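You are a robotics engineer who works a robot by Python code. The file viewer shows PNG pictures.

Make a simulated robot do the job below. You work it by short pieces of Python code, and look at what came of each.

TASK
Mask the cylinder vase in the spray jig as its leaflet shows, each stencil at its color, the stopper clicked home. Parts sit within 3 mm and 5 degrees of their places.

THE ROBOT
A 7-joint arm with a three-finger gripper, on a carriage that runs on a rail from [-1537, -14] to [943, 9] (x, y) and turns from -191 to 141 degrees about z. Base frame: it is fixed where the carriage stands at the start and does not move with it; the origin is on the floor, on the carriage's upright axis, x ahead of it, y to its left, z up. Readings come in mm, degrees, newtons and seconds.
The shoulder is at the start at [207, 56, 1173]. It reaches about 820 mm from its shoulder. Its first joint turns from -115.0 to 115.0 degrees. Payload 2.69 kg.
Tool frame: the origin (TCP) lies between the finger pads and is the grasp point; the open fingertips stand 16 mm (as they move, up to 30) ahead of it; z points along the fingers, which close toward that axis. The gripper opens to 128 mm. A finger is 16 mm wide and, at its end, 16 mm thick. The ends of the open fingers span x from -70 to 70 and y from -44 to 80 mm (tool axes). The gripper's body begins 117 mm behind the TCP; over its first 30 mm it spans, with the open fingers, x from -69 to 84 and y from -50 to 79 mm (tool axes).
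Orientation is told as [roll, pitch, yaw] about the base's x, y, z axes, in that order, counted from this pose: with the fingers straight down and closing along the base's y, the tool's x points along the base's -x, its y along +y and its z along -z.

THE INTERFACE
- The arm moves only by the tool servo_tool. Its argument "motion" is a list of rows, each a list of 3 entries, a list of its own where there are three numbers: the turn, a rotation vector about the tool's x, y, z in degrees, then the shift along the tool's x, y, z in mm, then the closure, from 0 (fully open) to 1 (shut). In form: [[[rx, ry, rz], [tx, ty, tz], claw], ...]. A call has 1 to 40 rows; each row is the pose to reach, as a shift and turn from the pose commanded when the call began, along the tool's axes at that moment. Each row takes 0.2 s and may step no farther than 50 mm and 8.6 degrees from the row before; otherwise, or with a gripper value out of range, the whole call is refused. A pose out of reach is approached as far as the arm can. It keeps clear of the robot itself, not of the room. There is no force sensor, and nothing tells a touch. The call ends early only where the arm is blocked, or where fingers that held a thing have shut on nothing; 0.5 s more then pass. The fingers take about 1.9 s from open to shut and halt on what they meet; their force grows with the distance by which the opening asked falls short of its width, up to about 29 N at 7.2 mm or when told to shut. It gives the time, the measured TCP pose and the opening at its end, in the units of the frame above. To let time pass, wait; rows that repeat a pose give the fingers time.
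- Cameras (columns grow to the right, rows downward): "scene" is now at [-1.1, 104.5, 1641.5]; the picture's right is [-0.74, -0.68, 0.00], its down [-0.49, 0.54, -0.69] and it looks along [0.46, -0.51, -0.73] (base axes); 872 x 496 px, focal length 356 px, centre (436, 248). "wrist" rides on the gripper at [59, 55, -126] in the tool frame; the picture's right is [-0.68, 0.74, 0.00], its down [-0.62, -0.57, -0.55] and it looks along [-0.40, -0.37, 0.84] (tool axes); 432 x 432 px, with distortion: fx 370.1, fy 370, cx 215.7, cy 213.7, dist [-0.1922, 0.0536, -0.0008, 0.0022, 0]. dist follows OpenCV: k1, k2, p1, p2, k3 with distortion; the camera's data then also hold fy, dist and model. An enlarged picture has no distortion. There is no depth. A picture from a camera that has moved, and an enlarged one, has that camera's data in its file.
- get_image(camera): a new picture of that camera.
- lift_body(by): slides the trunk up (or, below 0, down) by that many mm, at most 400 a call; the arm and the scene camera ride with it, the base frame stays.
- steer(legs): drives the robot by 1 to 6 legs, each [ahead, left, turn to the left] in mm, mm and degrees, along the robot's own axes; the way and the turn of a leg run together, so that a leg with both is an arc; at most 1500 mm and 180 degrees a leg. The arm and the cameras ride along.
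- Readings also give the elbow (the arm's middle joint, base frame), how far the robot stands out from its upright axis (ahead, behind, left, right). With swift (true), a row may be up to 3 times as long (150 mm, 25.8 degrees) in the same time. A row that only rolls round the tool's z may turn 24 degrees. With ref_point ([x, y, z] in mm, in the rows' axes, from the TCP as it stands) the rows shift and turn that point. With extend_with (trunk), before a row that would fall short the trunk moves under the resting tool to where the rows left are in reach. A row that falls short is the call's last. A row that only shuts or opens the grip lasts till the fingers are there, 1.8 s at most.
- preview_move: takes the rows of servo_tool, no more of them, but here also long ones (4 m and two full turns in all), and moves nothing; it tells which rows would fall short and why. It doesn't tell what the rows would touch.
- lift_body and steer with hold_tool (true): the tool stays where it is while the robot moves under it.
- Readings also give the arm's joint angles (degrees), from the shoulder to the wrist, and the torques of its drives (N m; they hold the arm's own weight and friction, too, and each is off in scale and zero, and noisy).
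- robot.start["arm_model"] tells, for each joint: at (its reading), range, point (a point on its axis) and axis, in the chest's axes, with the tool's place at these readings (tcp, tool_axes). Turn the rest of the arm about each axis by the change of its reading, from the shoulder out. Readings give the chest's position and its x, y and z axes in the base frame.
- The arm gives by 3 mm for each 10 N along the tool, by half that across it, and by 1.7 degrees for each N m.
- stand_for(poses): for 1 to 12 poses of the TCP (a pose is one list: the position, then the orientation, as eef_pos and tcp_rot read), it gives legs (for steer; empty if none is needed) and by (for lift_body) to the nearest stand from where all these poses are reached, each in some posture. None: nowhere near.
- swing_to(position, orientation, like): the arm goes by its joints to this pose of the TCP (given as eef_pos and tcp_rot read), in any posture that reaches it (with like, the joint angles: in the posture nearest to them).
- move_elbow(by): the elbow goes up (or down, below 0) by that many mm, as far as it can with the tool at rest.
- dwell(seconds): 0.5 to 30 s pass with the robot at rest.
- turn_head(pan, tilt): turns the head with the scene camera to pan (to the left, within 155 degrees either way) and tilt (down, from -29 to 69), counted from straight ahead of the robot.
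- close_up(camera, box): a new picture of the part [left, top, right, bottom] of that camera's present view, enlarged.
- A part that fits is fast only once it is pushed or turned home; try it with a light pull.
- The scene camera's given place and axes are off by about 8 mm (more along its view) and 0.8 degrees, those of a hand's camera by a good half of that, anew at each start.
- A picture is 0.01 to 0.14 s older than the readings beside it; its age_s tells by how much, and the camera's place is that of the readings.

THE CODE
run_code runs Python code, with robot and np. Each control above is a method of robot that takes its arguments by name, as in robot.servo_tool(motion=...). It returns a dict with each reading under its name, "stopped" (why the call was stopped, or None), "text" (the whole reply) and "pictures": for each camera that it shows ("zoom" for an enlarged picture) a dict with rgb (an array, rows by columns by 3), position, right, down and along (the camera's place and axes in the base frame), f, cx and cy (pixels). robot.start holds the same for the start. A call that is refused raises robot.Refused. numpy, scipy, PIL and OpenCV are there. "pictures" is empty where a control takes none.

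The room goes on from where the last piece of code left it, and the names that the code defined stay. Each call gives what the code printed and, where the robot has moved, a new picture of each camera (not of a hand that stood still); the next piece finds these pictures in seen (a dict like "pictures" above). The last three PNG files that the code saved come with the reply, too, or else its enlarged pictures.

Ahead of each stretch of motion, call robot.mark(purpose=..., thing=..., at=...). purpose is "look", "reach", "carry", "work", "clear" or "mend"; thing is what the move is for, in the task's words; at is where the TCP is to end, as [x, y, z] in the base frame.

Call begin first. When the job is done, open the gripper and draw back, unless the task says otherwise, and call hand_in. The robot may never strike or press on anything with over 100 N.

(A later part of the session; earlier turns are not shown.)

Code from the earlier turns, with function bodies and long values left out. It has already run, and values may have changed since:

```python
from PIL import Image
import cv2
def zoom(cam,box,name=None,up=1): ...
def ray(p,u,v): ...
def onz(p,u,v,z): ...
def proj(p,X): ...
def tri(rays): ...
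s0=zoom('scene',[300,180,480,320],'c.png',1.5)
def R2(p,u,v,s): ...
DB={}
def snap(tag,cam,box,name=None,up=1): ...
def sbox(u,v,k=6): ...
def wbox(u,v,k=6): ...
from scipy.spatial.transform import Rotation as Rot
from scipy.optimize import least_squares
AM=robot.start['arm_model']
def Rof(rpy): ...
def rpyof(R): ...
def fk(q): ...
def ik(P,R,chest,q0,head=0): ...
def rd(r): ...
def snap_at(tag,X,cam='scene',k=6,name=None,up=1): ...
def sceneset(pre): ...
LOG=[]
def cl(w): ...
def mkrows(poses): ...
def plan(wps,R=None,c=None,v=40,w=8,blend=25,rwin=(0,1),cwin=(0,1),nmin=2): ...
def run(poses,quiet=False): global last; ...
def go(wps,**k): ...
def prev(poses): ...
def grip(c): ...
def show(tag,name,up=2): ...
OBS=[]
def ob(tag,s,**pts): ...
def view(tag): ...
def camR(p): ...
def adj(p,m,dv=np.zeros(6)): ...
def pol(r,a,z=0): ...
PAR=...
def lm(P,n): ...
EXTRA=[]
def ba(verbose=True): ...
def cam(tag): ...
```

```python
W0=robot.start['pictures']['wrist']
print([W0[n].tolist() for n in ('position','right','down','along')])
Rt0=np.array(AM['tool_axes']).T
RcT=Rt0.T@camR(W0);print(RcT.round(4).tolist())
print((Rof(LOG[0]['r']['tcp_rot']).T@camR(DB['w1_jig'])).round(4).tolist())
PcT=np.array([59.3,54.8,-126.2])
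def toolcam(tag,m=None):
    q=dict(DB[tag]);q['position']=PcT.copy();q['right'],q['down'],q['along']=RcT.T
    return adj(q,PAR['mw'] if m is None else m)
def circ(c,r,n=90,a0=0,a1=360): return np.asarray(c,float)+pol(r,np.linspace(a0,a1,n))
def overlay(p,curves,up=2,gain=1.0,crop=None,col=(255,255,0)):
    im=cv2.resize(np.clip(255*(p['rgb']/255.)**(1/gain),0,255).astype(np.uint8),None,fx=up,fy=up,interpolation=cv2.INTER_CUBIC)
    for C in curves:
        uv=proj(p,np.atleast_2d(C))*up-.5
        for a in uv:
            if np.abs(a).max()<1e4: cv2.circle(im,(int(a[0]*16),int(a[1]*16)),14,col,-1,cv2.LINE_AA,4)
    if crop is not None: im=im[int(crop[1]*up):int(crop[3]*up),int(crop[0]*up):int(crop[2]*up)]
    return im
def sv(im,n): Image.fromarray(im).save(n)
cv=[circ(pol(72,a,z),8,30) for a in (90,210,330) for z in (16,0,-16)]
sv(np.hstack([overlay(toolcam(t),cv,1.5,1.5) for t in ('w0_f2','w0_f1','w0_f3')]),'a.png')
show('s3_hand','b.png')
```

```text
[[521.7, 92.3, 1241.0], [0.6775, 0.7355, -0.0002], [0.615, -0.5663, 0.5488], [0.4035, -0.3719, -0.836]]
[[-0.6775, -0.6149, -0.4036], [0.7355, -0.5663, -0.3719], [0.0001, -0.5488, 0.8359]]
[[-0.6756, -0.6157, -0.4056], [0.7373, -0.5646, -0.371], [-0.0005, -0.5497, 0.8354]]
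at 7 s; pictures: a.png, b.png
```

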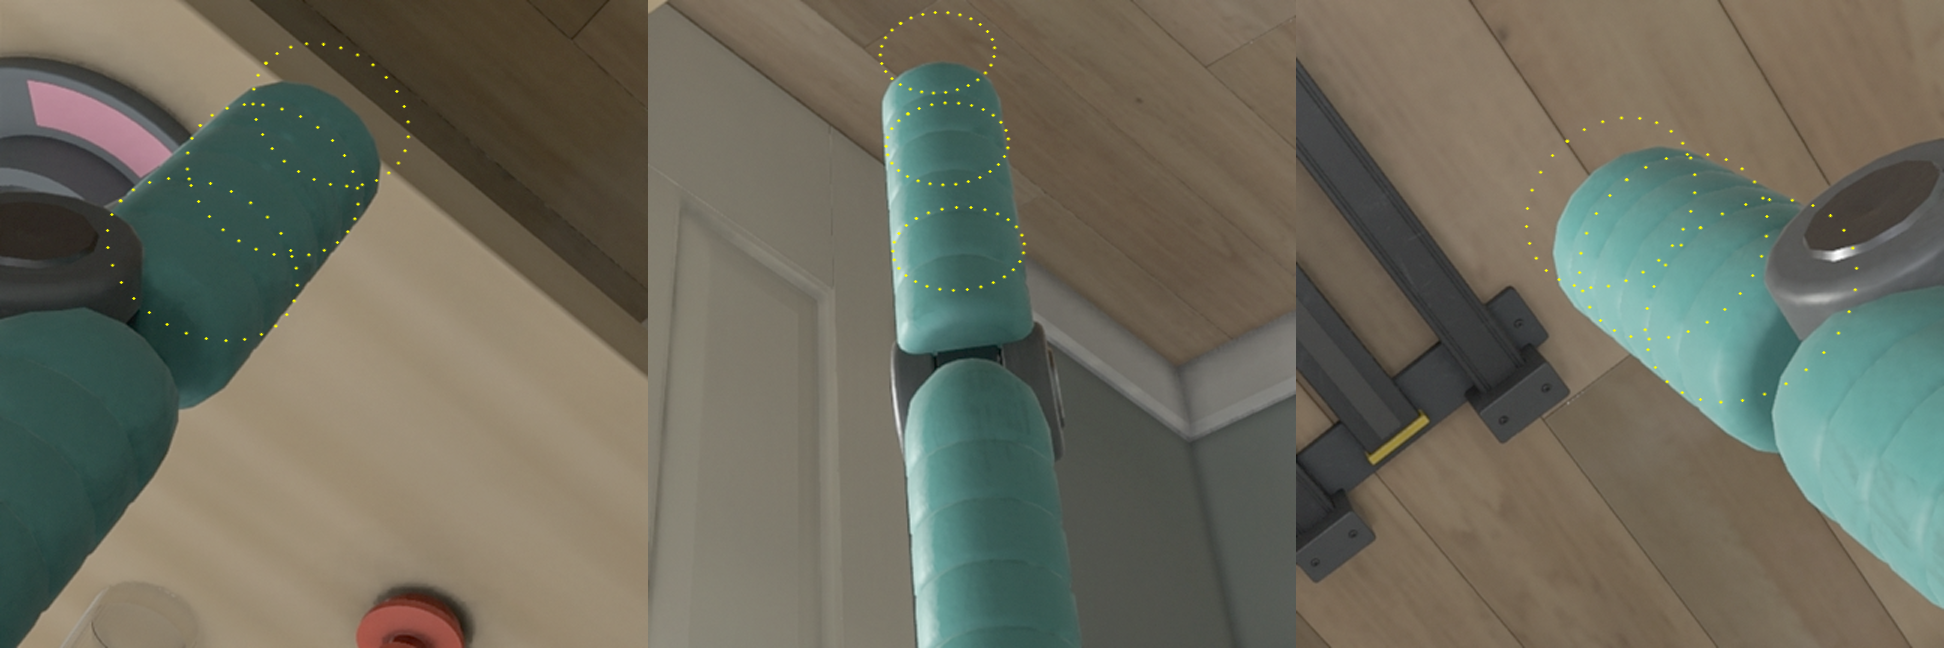

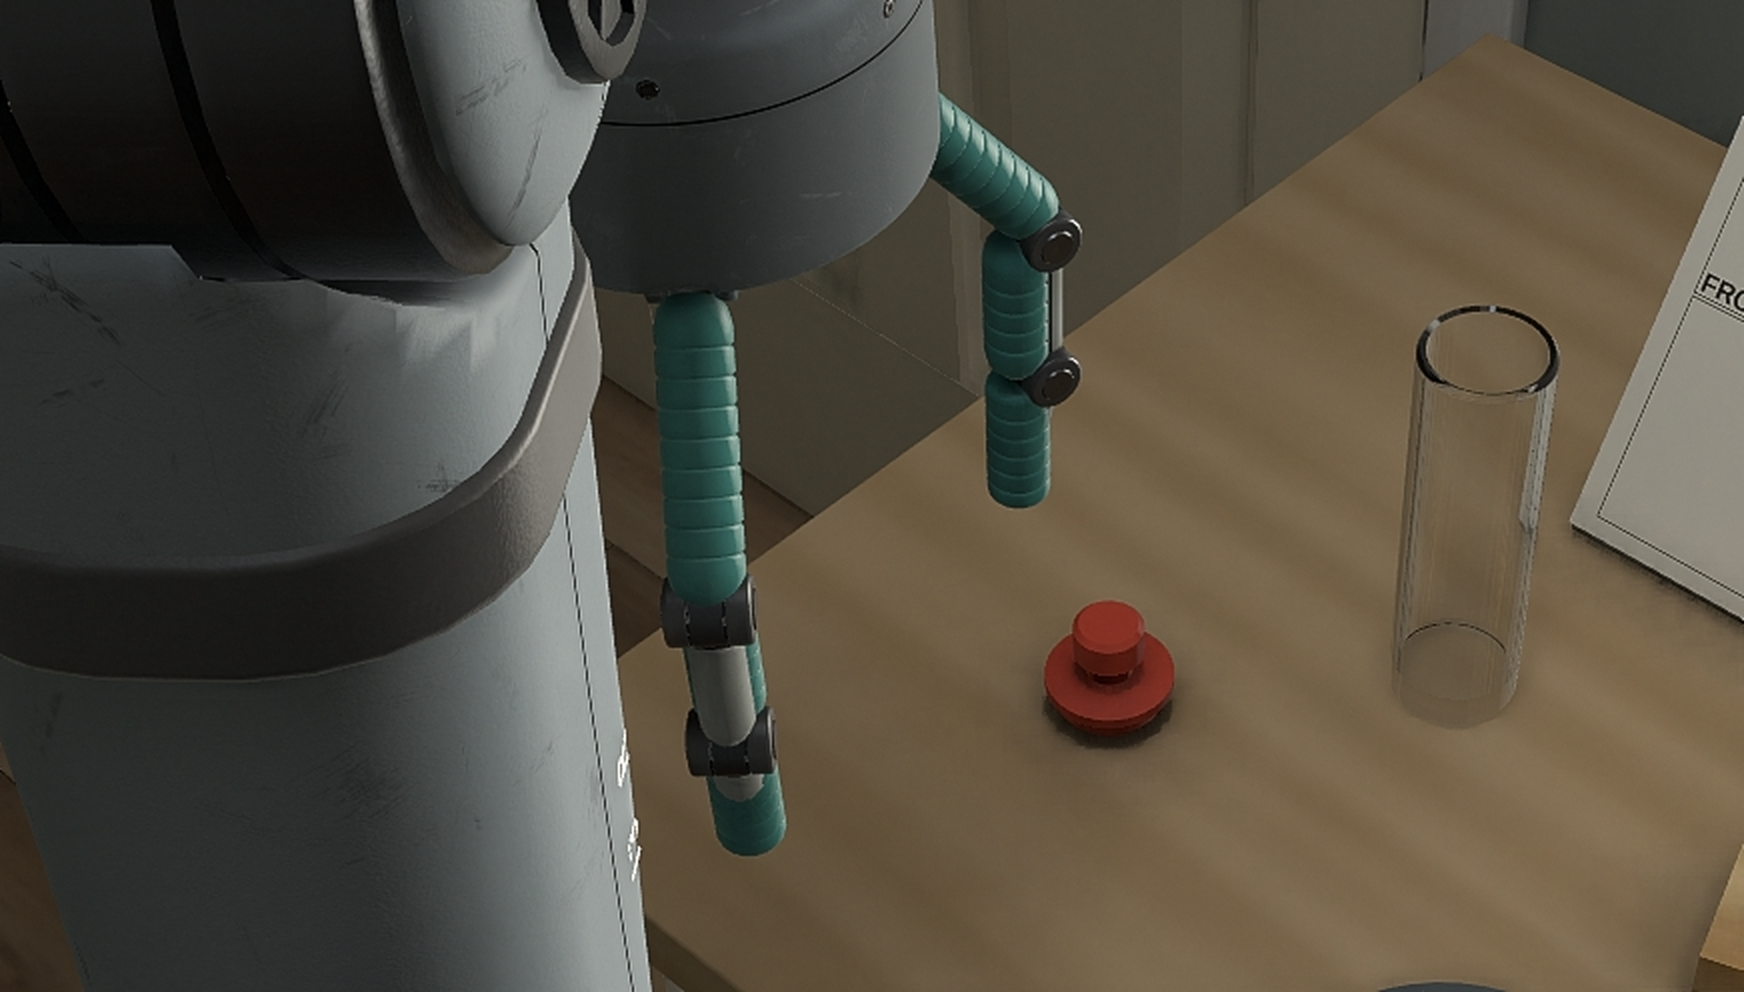

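```python
from scipy.ndimage import map_coordinates, gaussian_filter
def edges(p,uv,nrm,rad=4,chan=None,sign=0,sig=0.8):
    """strongest edge along the normal through each uv (continuous pixel coords)"""
    im=p['rgb'].astype(float); im=im if chan is None else chan(im)[...,None]
    t=np.arange(-rad,rad+.01,.25)
    Q=uv[:,None,:]+t[None,:,None]*nrm[:,None,:]-.5
    g=np.stack([np.gradient(map_coordinates(gaussian_filter(im[...,k],sig),[Q[...,1],Q[...,0]],order=3,mode='nearest'),axis=1)*4 for k in range(im.shape[2])],-1)
    m=np.linalg.norm(g,axis=-1) if sign==0 else sign*g.sum(-1)
    i=m.argmax(1);H,W=im.shape[:2]
    out=uv+t[i][:,None]*nrm
    ok=(i>0)&(i<len(t)-1)&(out[:,0]>3)&(out[:,0]<W-3)&(out[:,1]>3)&(out[:,1]<H-3)
    return out,m.max(1),ok
def rays(p,uv):
    d=p['along']+np.outer((uv[:,0]-p['cx'])/p['f'],p['right'])+np.outer((uv[:,1]-p['cy'])/p['f'],p['down'])
    return p['position'],d/np.linalg.norm(d,axis=1,keepdims=True)
def capdist(p,uv,c):
    o,d=rays(p,uv)
    t=((c[:2]-o[:2])@d[:,:2].T)/(d[:,:2]**2).sum(1);z=np.minimum(o[2]+t*d[:,2],c[2])
    X=np.c_[np.tile(c[:2],(len(z),1)),z]
    return np.linalg.norm(np.cross(X-o,d),axis=1),z
teal=lambda im:(im[...,1]-im[...,0])/(im.sum(-1)+20)
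def fingerpts(p,c,zmin=-14,tol=1.5):
    m=(gaussian_filter(teal(p['rgb'].astype(float)),.8)>0.04).astype(np.uint8)
    cs,_=cv2.findContours(m,cv2.RETR_LIST,cv2.CHAIN_APPROX_NONE)
    uv=np.vstack([k[:,0,:] for k in cs if len(k)>60]).astype(float)+.5
    d,z=capdist(p,uv,c);uv=uv[(np.abs(d-8)<tol)&(z>zmin)][::6]
    d=capdist(p,uv,c)[0];n=np.c_[capdist(p,uv+[.1,0],c)[0]-d,capdist(p,uv+[0,.1],c)[0]-d];n/=np.linalg.norm(n,axis=1,keepdims=True)
    e,s,ok=edges(p,uv,n,3)
    return e[ok]
FP=[(t,a,fingerpts(toolcam(t),pol(72,a,8),-6)) for t,a in (('w0_f2',330),('w0_f1',210),('w0_f3',90))]
for t,a,uv in FP:
    d,z=capdist(toolcam(t),uv,pol(72,a,8));print(t,len(uv),np.c_[z,d][::3].round(1).tolist())
```

```text
w0_f2 27 [[8.0, 6.7], [8.0, 7.3], [4.1, 7.5], [-1.8, 7.6], [-5.2, 8.0], [0.5, 8.1], [6.6, 8.1], [8.0, 7.5], [8.0, 6.8]]
w0_f1 23 [[8.0, 6.5], [7.4, 8.1], [2.7, 8.2], [-1.7, 8.2], [-6.0, 8.1], [-1.8, 7.7], [2.7, 7.6], [7.3, 7.5]]
w0_f3 35 [[8.0, 6.8], [8.0, 6.7], [8.0, 6.8], [8.0, 7.2], [8.0, 7.6], [8.0, 8.0], [6.4, 8.6], [-0.9, 8.4], [-5.2, 7.5], [0.1, 7.4], [5.7, 7.3], [8.0, 6.9]]
at 7 s; pictures: none, as the robot has not moved
```

```python
FP=[(t,a,fingerpts(toolcam(t),pol(72,a,5),-12,1.2)) for t,a in (('w0_f2',330),('w0_f1',210),('w0_f3',90))]
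PAR['fing']=np.array([72,6,7.9])
def fres(P):
    g=P['fing'];out=[(g-[72,8,7.9])/[.3,1.0,.2]]
    for t,a,uv in FP: out.append((capdist(toolcam(t,P['mw']),uv,pol(g[0],a,g[1]))[0]-g[2])/0.25)
    return np.concatenate(out)
EXTRA[:]=[fres];ba()
def pt(tag,s,u,v): return ray(cam(tag),(u+.3)/s,(v+.3)/s)
def ptz(tag,s,u,v,z): return onz(cam(tag),(u+.3)/s,(v+.3)/s,z)
def fitcirc(obs,x0,fix={}):
    """obs: (tag,scale,[(u,v)..]); horizontal circle x,y,z,r"""
    fr=[i for i in range(4) if i not in fix]
    def full(y):
        x=np.array(x0,float);x[fr]=y
        for i,v in fix.items(): x[i]=v
        return x
    rr=[rays(cam(t) if isinstance(t,str) else t,(np.array(uv,float)+(.3 if s!=1 else 0))/s) for t,s,uv in obs]
    def f(y):
        x=full(y);return np.concatenate([np.linalg.norm((o+d*((x[2]-o[2])/d[:,2:]))[:,:2]-x[:2],axis=1)-x[3] for o,d in rr])
    s=least_squares(f,np.array(x0,float)[fr],loss='soft_l1',f_scale=.2);return full(s.x),round(float(np.median(np.abs(s.fun))),2)
def autocirc(views,x0,fix={},rads=(6,3,2)):
    """views: (tag,a0,a1)"""
    x=np.array(x0,float)
    for rad in rads:
        obs=[]
        for t,a0,a1 in views:
            p=cam(t) if isinstance(t,str) else t;n=max(6,int((a1-a0)/5));uv=proj(p,circ(x[:3],x[3],n,a0,a1));tg=proj(p,circ(x[:3],x[3],n,a0+.1,a1+.1))-uv
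            nr=np.c_[tg[:,1],-tg[:,0]];nr/=np.linalg.norm(nr,axis=1,keepdims=True)
            e,s,ok=edges(p,uv,nr,rad);obs.append((p,1,e[ok&(s>1.5)]))
        x,err=fitcirc(obs,x,fix)
    return x,err
vt=fitcirc([('s2_vase',2,[(1183,168),(1398,178),(1286,96),(1210,120),(1370,124)]),('w1_vase',2.5,[(420,866),(727,838),(565,951),(460,925),(690,915)])],[607,-458,915,24]);print('vase top outer',vt)
vi=fitcirc([('s2_vase',2,[(1198,166),(1384,174),(1288,106),(1296,228)]),('w1_vase',2.5,[(444,872),(707,850),(563,939),(590,782)])],[607,-458,915,21]);print('vase top inner',vi)
print('vase bottom',fitcirc([('s2_vase',2,[(1146,665),(1334,678),(1244,729),(1180,710),(1305,712)]),('w1_vase',2.5,[(279,160),(400,73),(330,93),(470,95)])],[607,-458,765,24]))
J=PAR['jig'];fx={0:J[0],1:J[1]}
print('collar top outer',fitcirc([('s2_jig',2,[(262,520),(606,540),(445,672),(300,612)]),('w1_jig',2.5,[(266,650),(782,690),(495,466),(550,879)])],[482,-300,800,35]))
print('collar top inner',fitcirc([('s2_jig',2,[(295,520),(574,530),(428,408),(440,644)]),('w1_jig',2.5,[(313,660),(735,700),(503,508),(545,843)])],[482,-300,800,29]))
print('ledge outer',fitcirc([('s2_jig',2,[(420,449),(350,468),(520,486),(560,565)]),('w1_jig',2.5,[(560,778),(430,745),(347,620)])],[482,-300,790,26],fx))
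print('ledge inner',fitcirc([('s2_jig',2,[(424,457),(360,474),(515,494),(550,570)]),('w1_jig',2.5,[(560,766),(440,735),(362,625)])],[482,-300,790,24],fx))
print('floor',fitcirc([('s2_jig',2,[(420,485),(340,520),(500,513),(540,585)]),('w1_jig',2.5,[(565,725),(380,590),(440,685),(700,665)])],[482,-300,780,24],fx))
for a,b in (((481,441),(662,778)),((506,625),(351,696)),((308,536),(572,524))):
    X=tri([pt('s2_jig',2,*a),pt('w1_jig',2.5,*b)]);d=X[0]-J[:3];print('rib top',X,np.hypot(*d[:2]),np.degrees(np.arctan2(d[1],d[0])))
```

```text
ms [ 3.77  3.6  10.82  0.45  0.22  0.34] +- [1.4  1.71 1.7  0.08 0.07 0.07]
mw [-4.37 -1.58 -1.03  0.41 -0.2  -0.28] +- [0.28 0.58 1.03 0.08 0.09 0.04]
jig [ 482.31 -300.8   775.54  104.13   40.03   56.06   25.99] +- [0.67 0.88 1.56 0.09 0.1  0.13 0.03]
zt [763.34 785.07] +- [1.62 1.59]
vs0 [-0.08 -0.03 -0.    0.    0.   -0.01] +- [0.29 0.28 0.28 0.02 0.02 0.02]
vs1 [-0.02  0.01  0.06 -0.   -0.   -0.  ] +- [0.28 0.27 0.27 0.02 0.02 0.02]
vs2 [ 0.09  0.01 -0.07 -0.   -0.    0.01] +- [0.28 0.27 0.28 0.02 0.02 0.02]
vw1 [-0.19  0.15  0.16 -0.14  0.06  0.  ] +- [0.49 0.48 0.48 0.09 0.08 0.08]
Stop [ 685.11 -369.17  801.22] +- [0.91 1.19 1.87]
vw0 [ 0.21 -0.13 -0.12 -0.05 -0.08  0.  ] +- [0.49 0.48 0.48 0.08 0.08 0.08]
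fing [71.88  7.8   7.93] +- [0.29 0.97 0.04]
rms 0.34007626850718264 [('s1_jig', 'Rd', [2.3, 0.3]), ('s0_wide', 'L2', [-0.5, -1.2])]
vase top outer (array([ 604.24, -455.22,  912.68,   21.94]), 0.1)
vase top inner (array([ 604.34, -455.52,  912.44,   18.92]), 0.07)
vase bottom (array([ 604.3 , -456.26,  762.14,   21.74]), 0.07)
collar top outer (array([ 482.35, -300.67,  795.31,   32.97]), 0.04)
collar top inner (array([ 482.28, -300.8 ,  795.26,   26.85]), 0.08)
ledge outer (array([ 482.31, -300.8 ,  783.6 ,   25.22]), 0.08)
ledge inner (array([ 482.31, -300.8 ,  783.21,   23.35]), 0.08)
floor (array([ 482.31, -300.8 ,  775.31,   22.34]), 0.09)
rib top (array([ 488.3 , -323.76,  792.61]), [0.08, 0.08]) 23.735757258383803 -75.37359201784689
rib top (array([ 459.22, -293.98,  792.11]), [0.11, 0.11]) 24.075658187980196 163.54528817279945
rib top (array([ 499.51, -284.01,  792.52]), [0.18, 0.18]) 24.035190651046175 44.29887950216083
at 7 s; pictures: none, as the robot has not moved
```

```python
robot.mark(purpose='reach',thing='cylinder vase',at=[604.3,-455.5,895])
r=go([[604.3,-455.5,995],[604.3,-455.5,958]],R=Rof([0,0,-100]),c=cl(84),blend=30)
snap_at('w2_vase',[604.3,-455.5,880],'wrist',2.6,'a.png',2.5)
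snap_at('w2_rack',[440,-450,800],'wrist',2.5,'b.png',2.5)
snap_at('s4_hand',[604.3,-455.5,950],'scene',6,'c.png',2);
```

```text
#1 cmd [ 604.3 -455.5  958. ] [   0.    0. -100.] err [ 0.6 -2.4 -1.3] [ 0.04  0.2  -0.2 ] cam in tool [  59.61   55.29 -125.9 ]
   w 85.2 q [23.8, 43.4, 35.6, 70.1, -26.2, 88.6, 7.1] tq [0.03, -0.21, -14.13, -6.84, 0.17, 0.13, 0.06] chest [235.3, 1.7, 1052.4] t 9.9
at 10 s; pictures: scene, wrist, a.png, b.png, c.png
```

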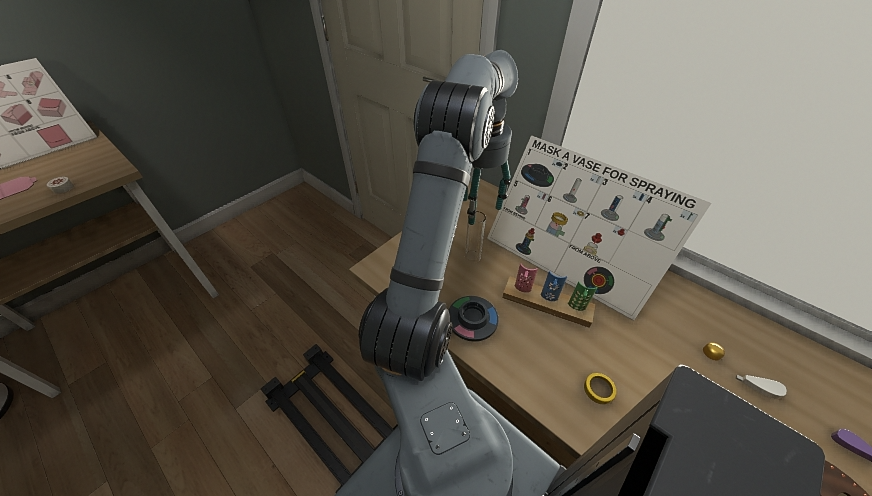

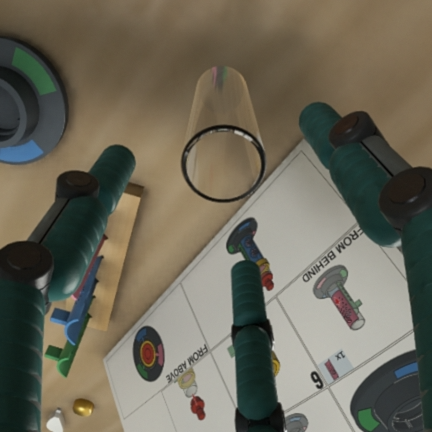

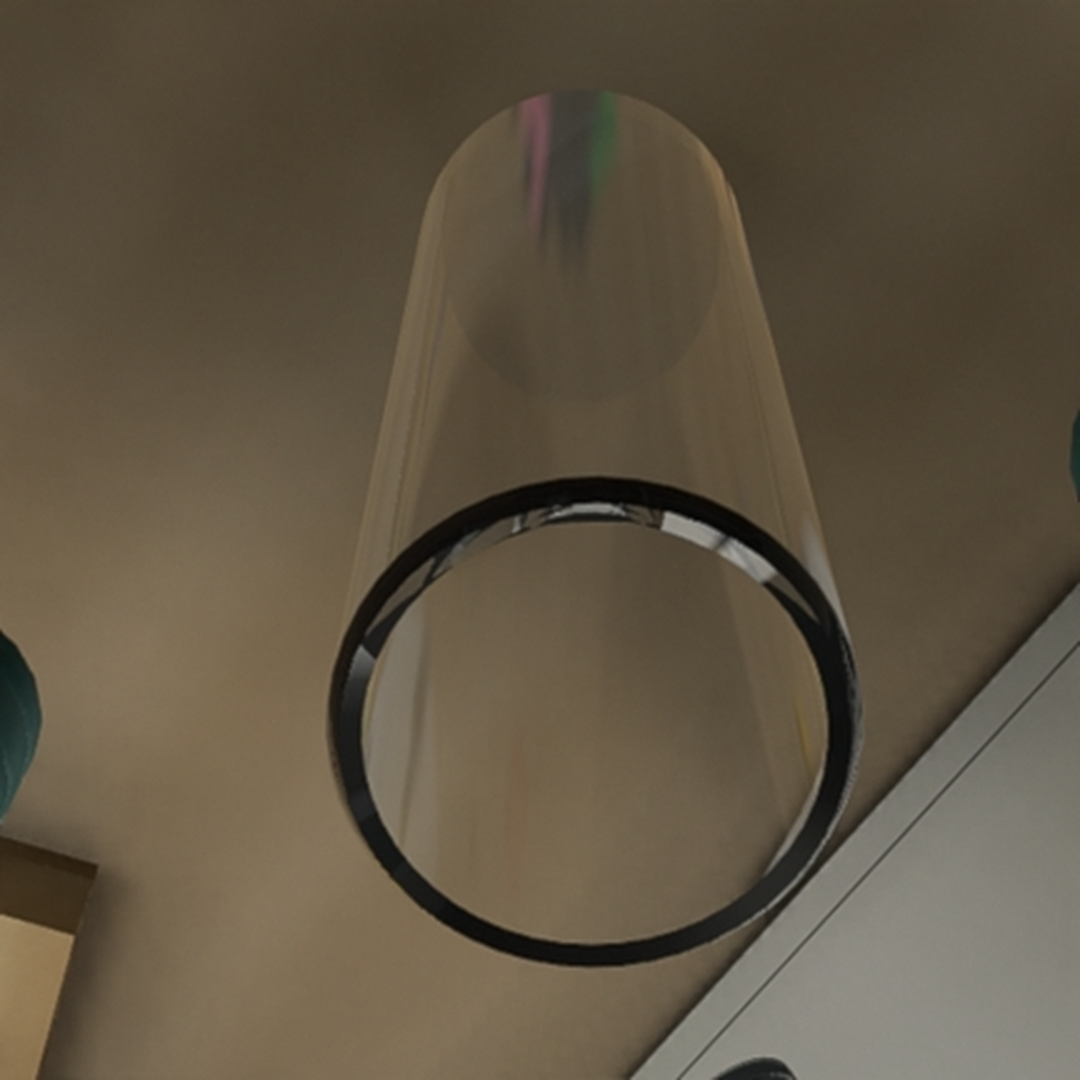

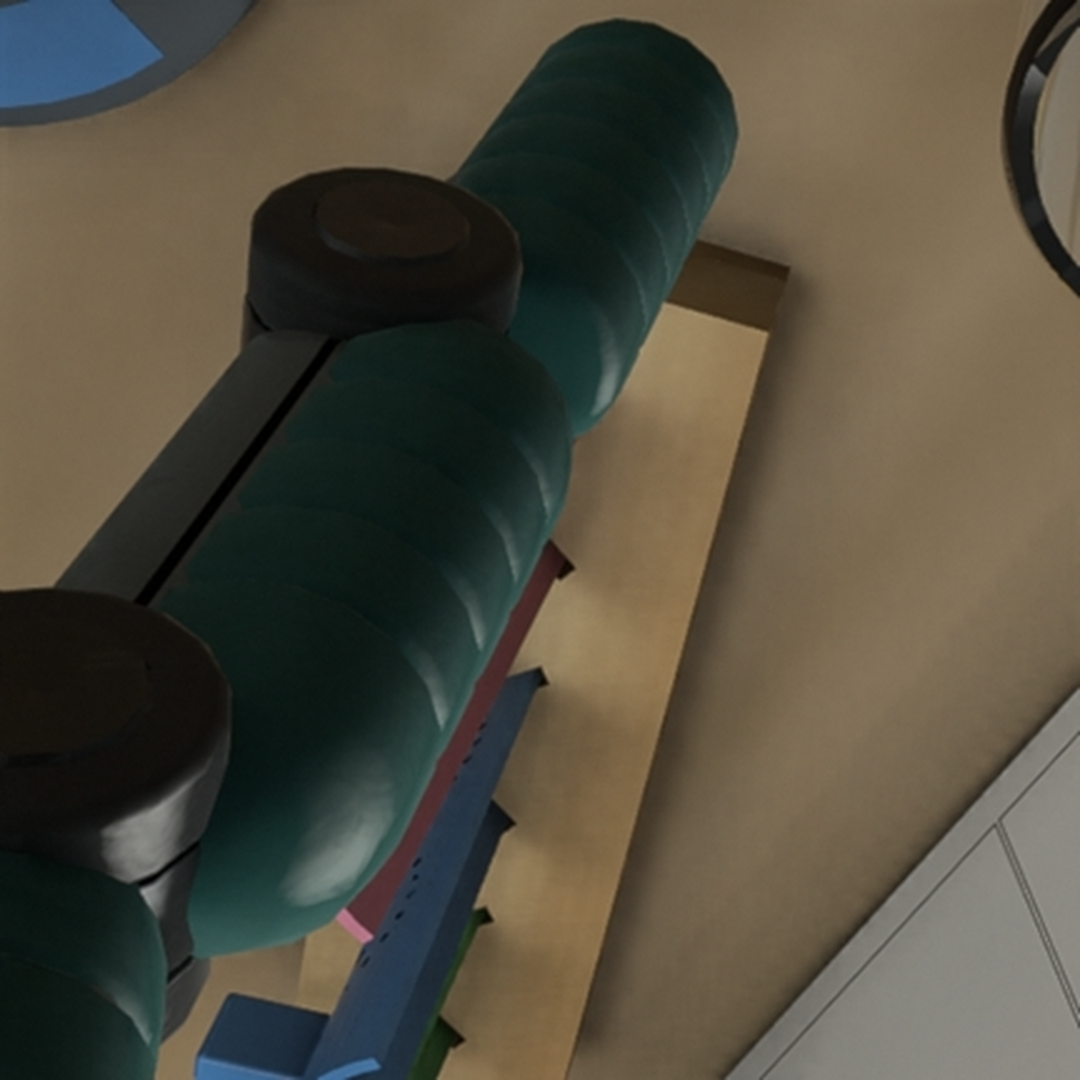

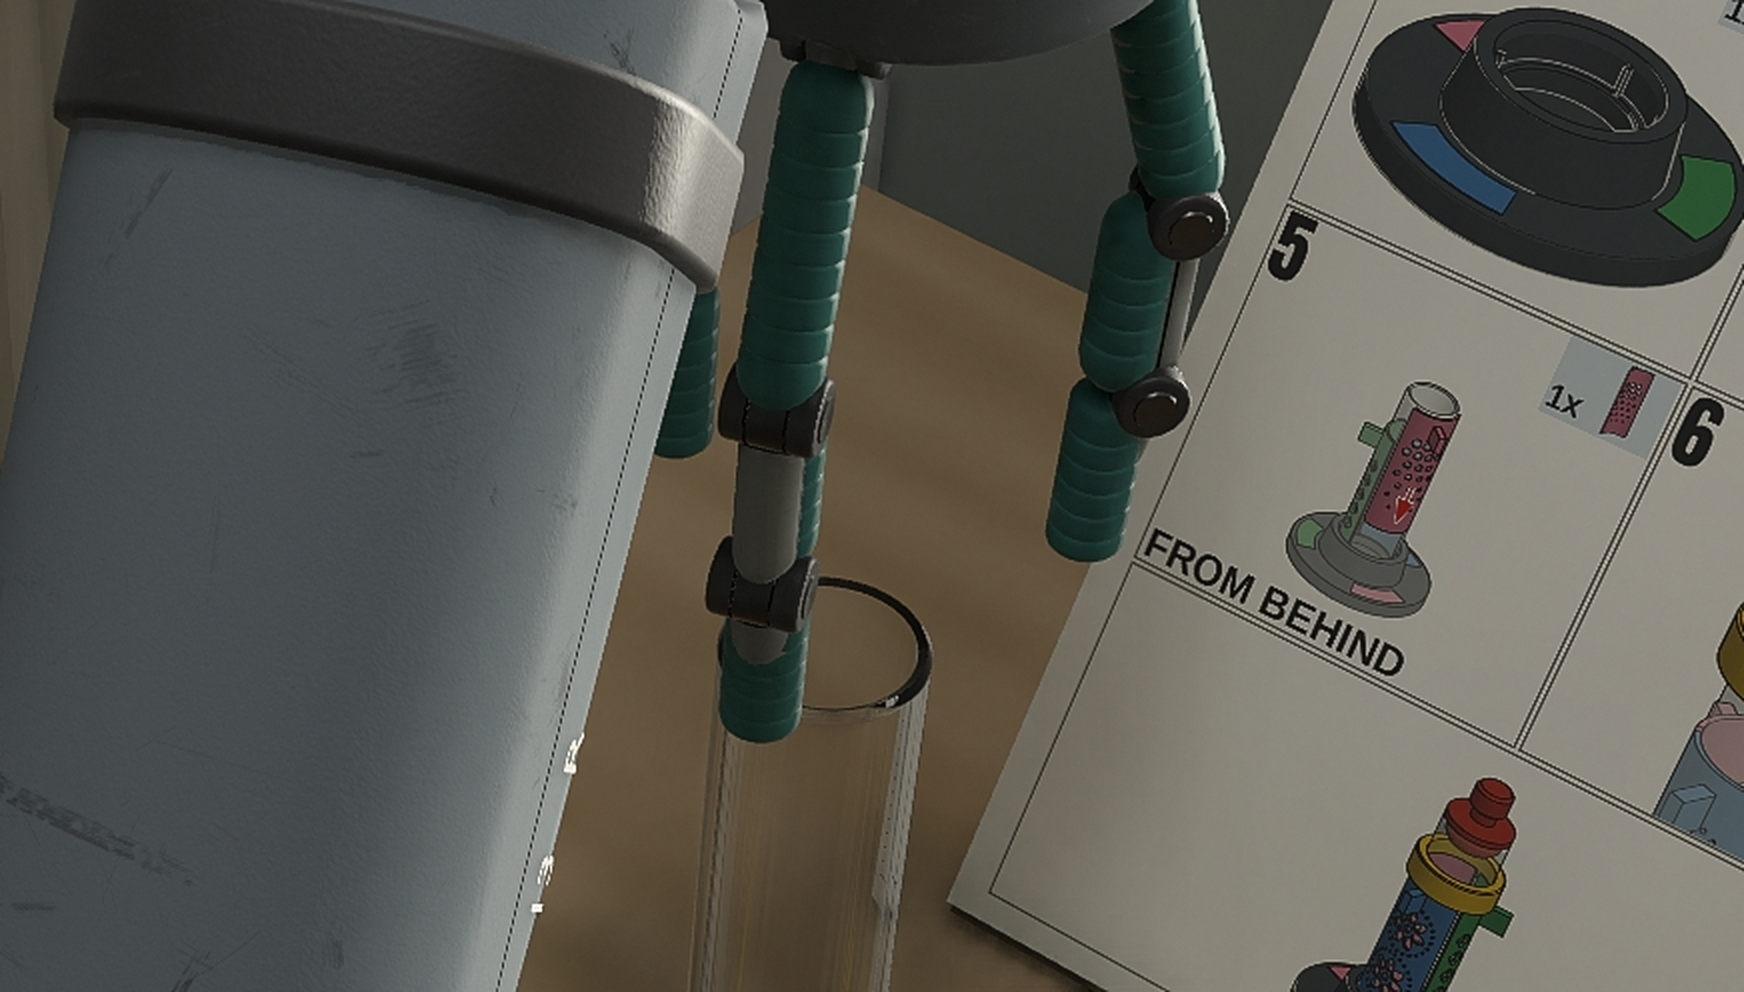

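```python
snap('w2_jig','wrist',wbox(30,105,3),'a.png',2.5)
snap('w2_leaf','wrist',wbox(330,270,3),'b.png',2.5)
snap('w2_st','wrist',wbox(75,335,4),'c.png',2.5)
snap('w2_f3','wrist',wbox(335,130,4));snap('w2_f1','wrist',wbox(248,300,4))
ob('w2_rack',2.5,Jbop=(164,56),Rb=(769,332),Tb=(791,267),L1=(998,823))
ba()
def toolpose(tag):
    q=adj(DB[tag],np.zeros(6),PAR.get('v'+view(tag),np.zeros(6)));R=camR(q)@RcT.T
    return q['position']-R@PcT,R
P,R=toolpose('w2_vase');print(P,rpyof(R))
print(fitcirc([('w2_vase',2.5,[(595,966),(420,905),(770,905),(349,810),(330,725),(859,725),(600,493)])],[607,-458,915,22],{2:912.5}))
print(fitcirc([('w2_vase',2.5,[(595,944),(361,725),(828,725),(600,521)])],[607,-458,915,22],{2:912.5}))
print(fitcirc([('w2_vase',2.5,[(575,89),(428,200),(736,195),(480,120),(675,120)])],[607,-458,763,22],{2:763}))
```

```text
ms [ 2.89  3.2  11.49  0.45  0.24  0.34] +- [1.19 1.66 1.55 0.08 0.07 0.07]
mw [-4.49 -1.64 -0.98  0.39 -0.16 -0.27] +- [0.26 0.58 1.02 0.08 0.09 0.04]
jig [ 482.8  -300.35  776.38  104.12   39.97   55.97   25.99] +- [0.52 0.6  1.36 0.08 0.08 0.1  0.03]
zt [764.07 785.79] +- [1.41 1.39]
vs0 [-0.04 -0.01  0.01  0.01 -0.01 -0.01] +- [0.28 0.28 0.28 0.02 0.02 0.02]
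vs1 [-0.04 -0.    0.03 -0.    0.   -0.  ] +- [0.28 0.27 0.27 0.02 0.02 0.02]
vs2 [ 0.07  0.01 -0.05 -0.01  0.    0.01] +- [0.27 0.27 0.27 0.02 0.02 0.02]
vw1 [-0.05  0.35  0.39 -0.13  0.07  0.  ] +- [0.44 0.45 0.47 0.07 0.08 0.06]
Stop [ 685.34 -368.74  801.92] +- [0.82 1.04 1.74]
vw0 [ 0.23 -0.18 -0.08 -0.08 -0.09  0.01] +- [0.49 0.48 0.47 0.08 0.08 0.07]
fing [71.86  7.81  7.93] +- [0.29 0.97 0.04]
vw2 [-0.17 -0.14 -0.25 -0.04 -0.    0.04] +- [0.45 0.47 0.46 0.09 0.08 0.08]
rms 0.33371760226240077 [('s1_jig', 'Rd', [2.3, 0.3]), ('s0_wide', 'L2', [-0.5, -1.2])]
[ 604.44 -455.75  957.69] [ -0.08  -0.16 -99.99]
(array([ 604.13, -454.96,  912.5 ,   21.44]), 0.11)
(array([ 604.01, -454.91,  912.5 ,   19.12]), 0.03)
(array([ 604.17, -455.19,  763.  ,   22.49]), 0.13)
at 10 s; pictures: a.png, b.png, c.png
```

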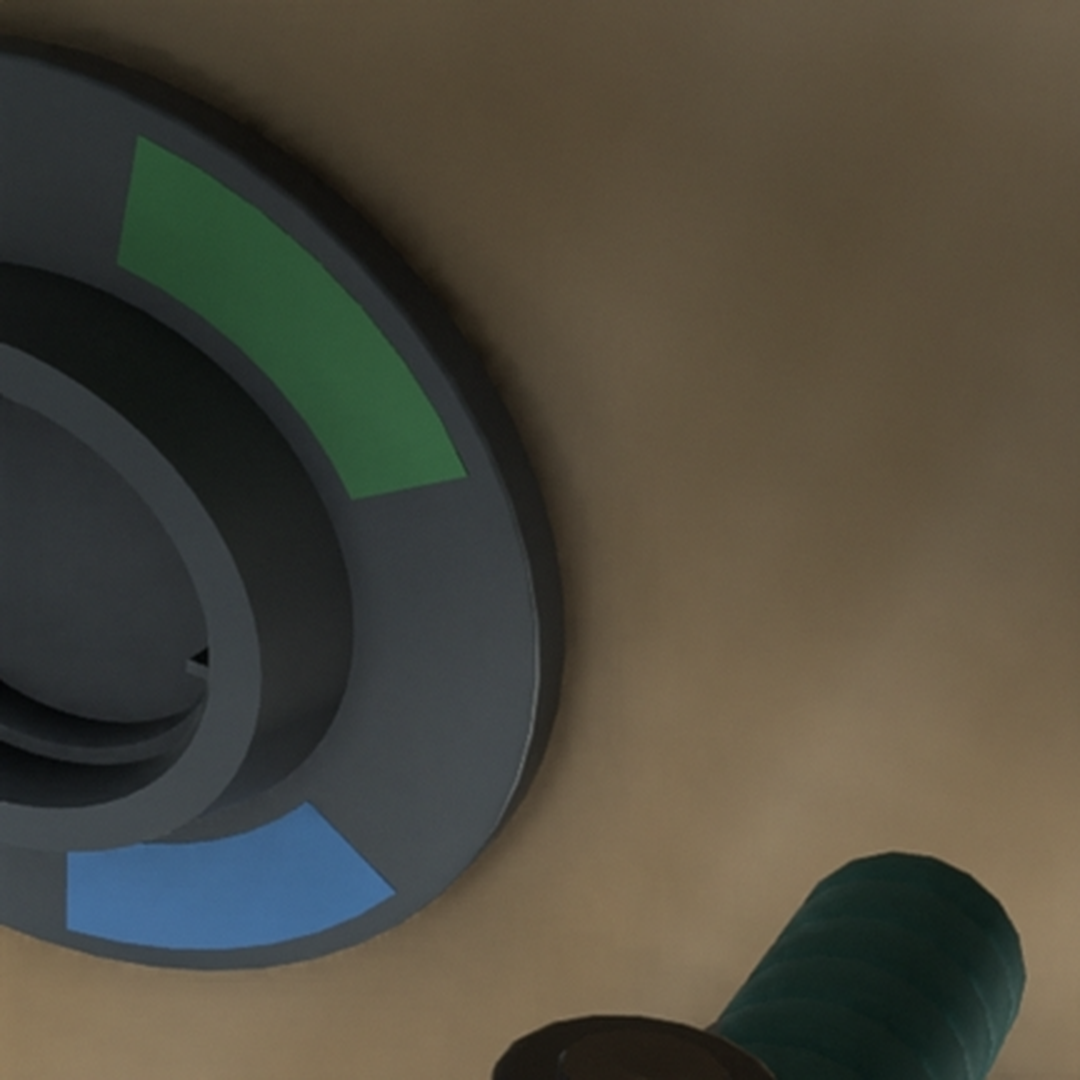

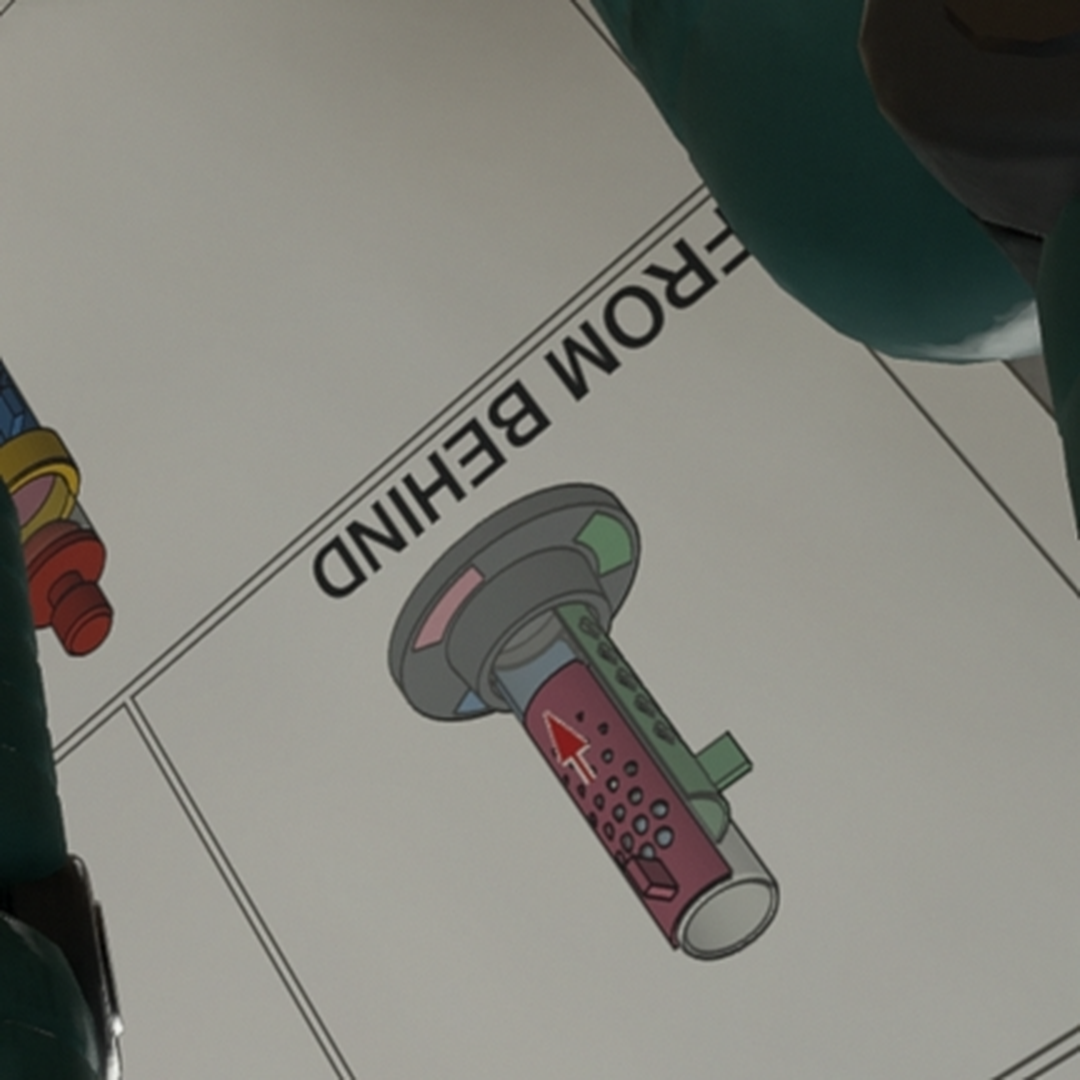

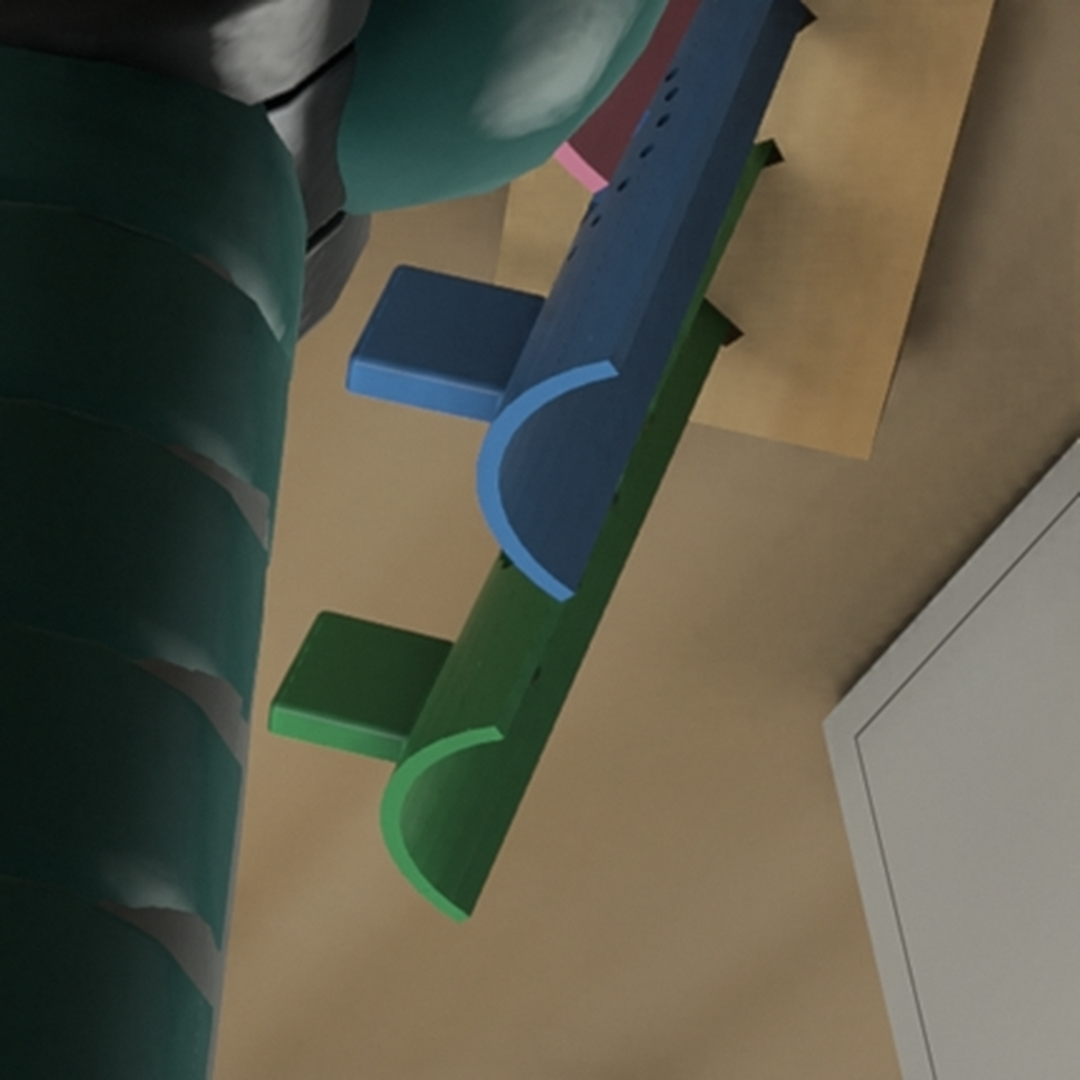

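```python
ob('w2_jig',2.5,Jgop=(138,135),Jgip=(117,263),Jgom=(467,476),Jgim=(353,499),Jbip=(307,801),Jbop=(397,893),Jbom=(66,930))
ob('w2_st',2.5,Rc=(869,460))
ba(False);print(PAR['jig'],PAR['zt'])
robot.mark(purpose='reach',thing='cylinder vase',at=[604,-454.9,897])
pl=plan([[604.0,-454.9,897]],c=cl(58),v=25)
r=run(pl+[(pl[-1][0],pl[-1][1],cl(37))])
snap('w3_vase','wrist',wbox(216,170,2),'a.png',2.5);
```

```text
[ 482.79 -300.44  776.97  104.14   39.96   55.96   26.01] [764.81 786.48]
#2 cmd [ 604.  -454.9  897. ] [   0.    0. -100.] err [-0.2  0.   0.2] [ 0.13  0.18 -0.2 ] cam in tool [  58.82   55.43 -126.5 ]
   w 43.6 q [19.4, 48.9, 40.5, 75.9, -21.2, 75.2, 11.0] tq [0.68, -0.44, -14.56, -7.03, 0.0, 0.16, 0.04] chest [235.4, 1.8, 1052.4] t 12.3
at 12 s; pictures: scene, wrist, a.png
```

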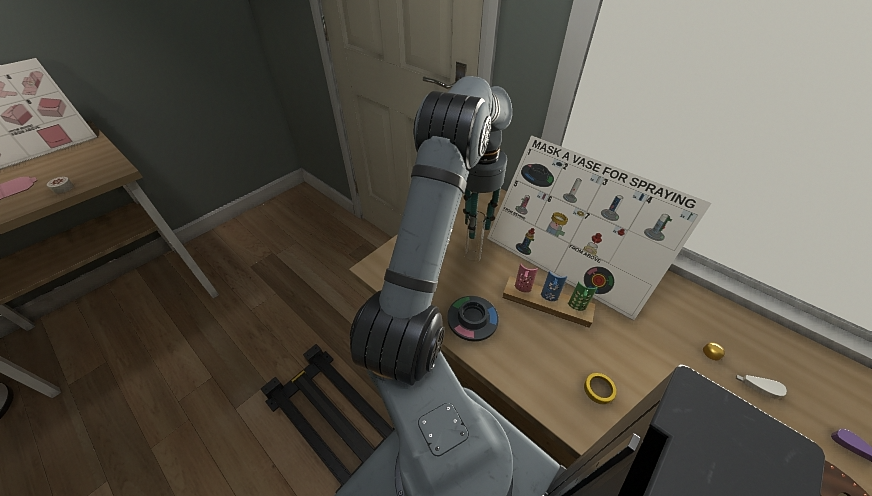

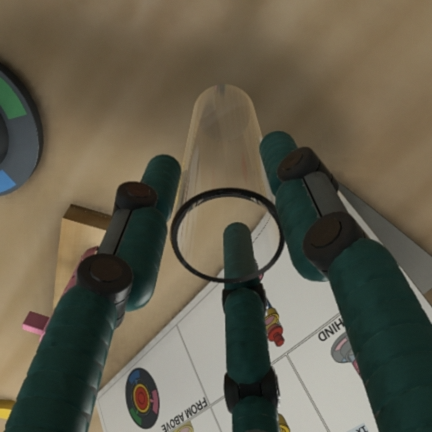

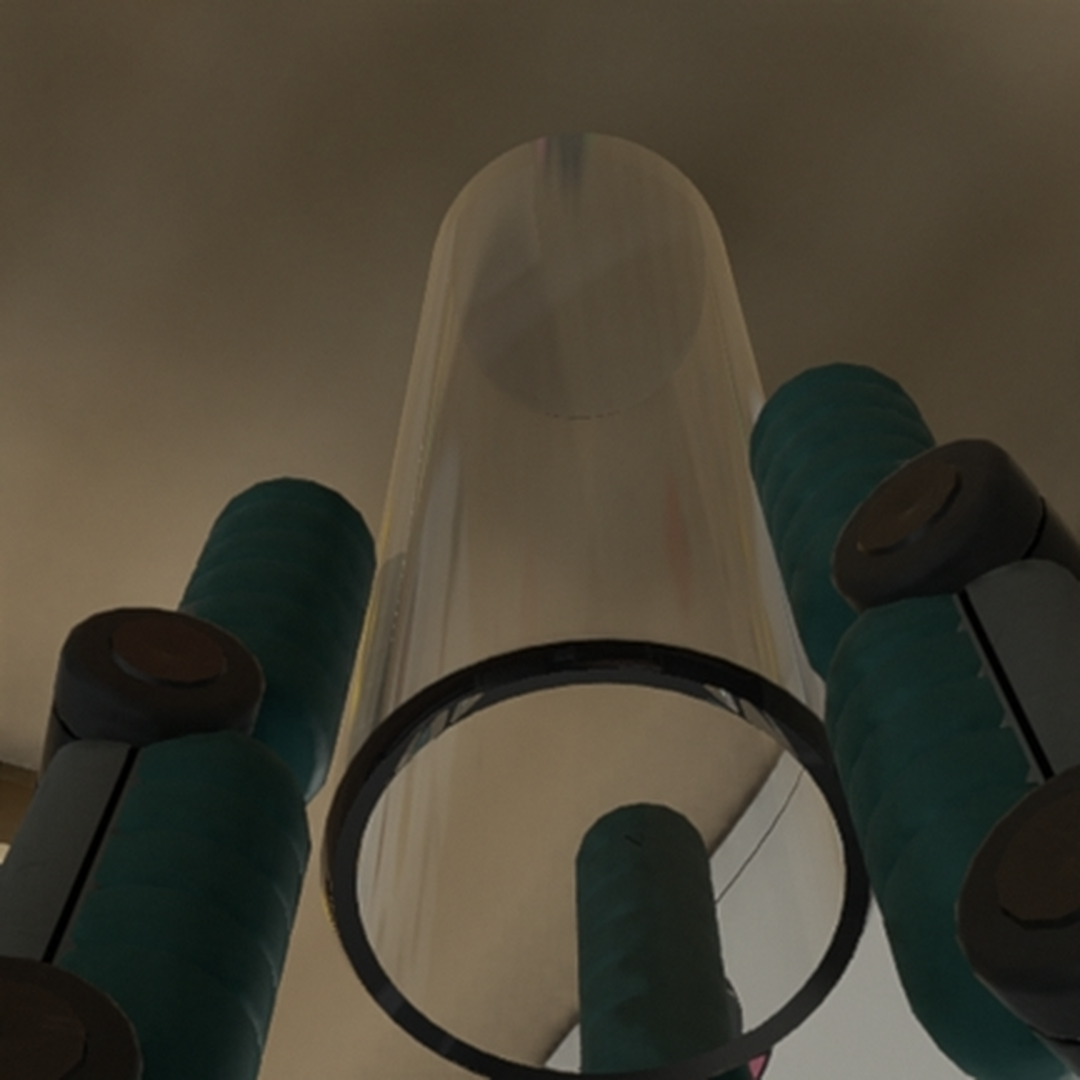

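```python
snap('w3_jig','wrist',wbox(30,130,3));snap('w3_rack','wrist',wbox(70,270,3));snap('w3_rim','wrist',wbox(227,235,3))
robot.mark(purpose='carry',thing='cylinder vase',at=[482.8,-300.4,909])
r=go([[604,-454.9,960],[482.8,-300.4,960],[482.8,-300.4,934]],blend=[35,14],v=35)
snap('w4_jig','wrist',wbox(222,125,2.2),'a.png',2.5)
snap('w4_bot','wrist',wbox(222,112,5),'b.png',2.5)
snap('w4_rim','wrist',wbox(227,235,3))
snap_at('s5_jig',[482.8,-300.4,840],'scene',6,'c.png',2);
```

```text
#3 cmd [ 482.8 -300.4  934. ] [   0.    0. -100.] err [ 0.2 -0.7 -1.4] [ 0.05  0.3  -0.  ] cam in tool [  60.01   57.55 -125.  ]
   w 43.6 q [8.3, 74.8, 8.9, 119.7, -16.4, 60.3, 1.0] tq [0.19, 0.07, -8.42, -6.5, 0.13, 0.12, 0.07] chest [235.4, 1.9, 1052.4] t 14.8
at 15 s; pictures: scene, wrist, a.png, b.png, c.png
```

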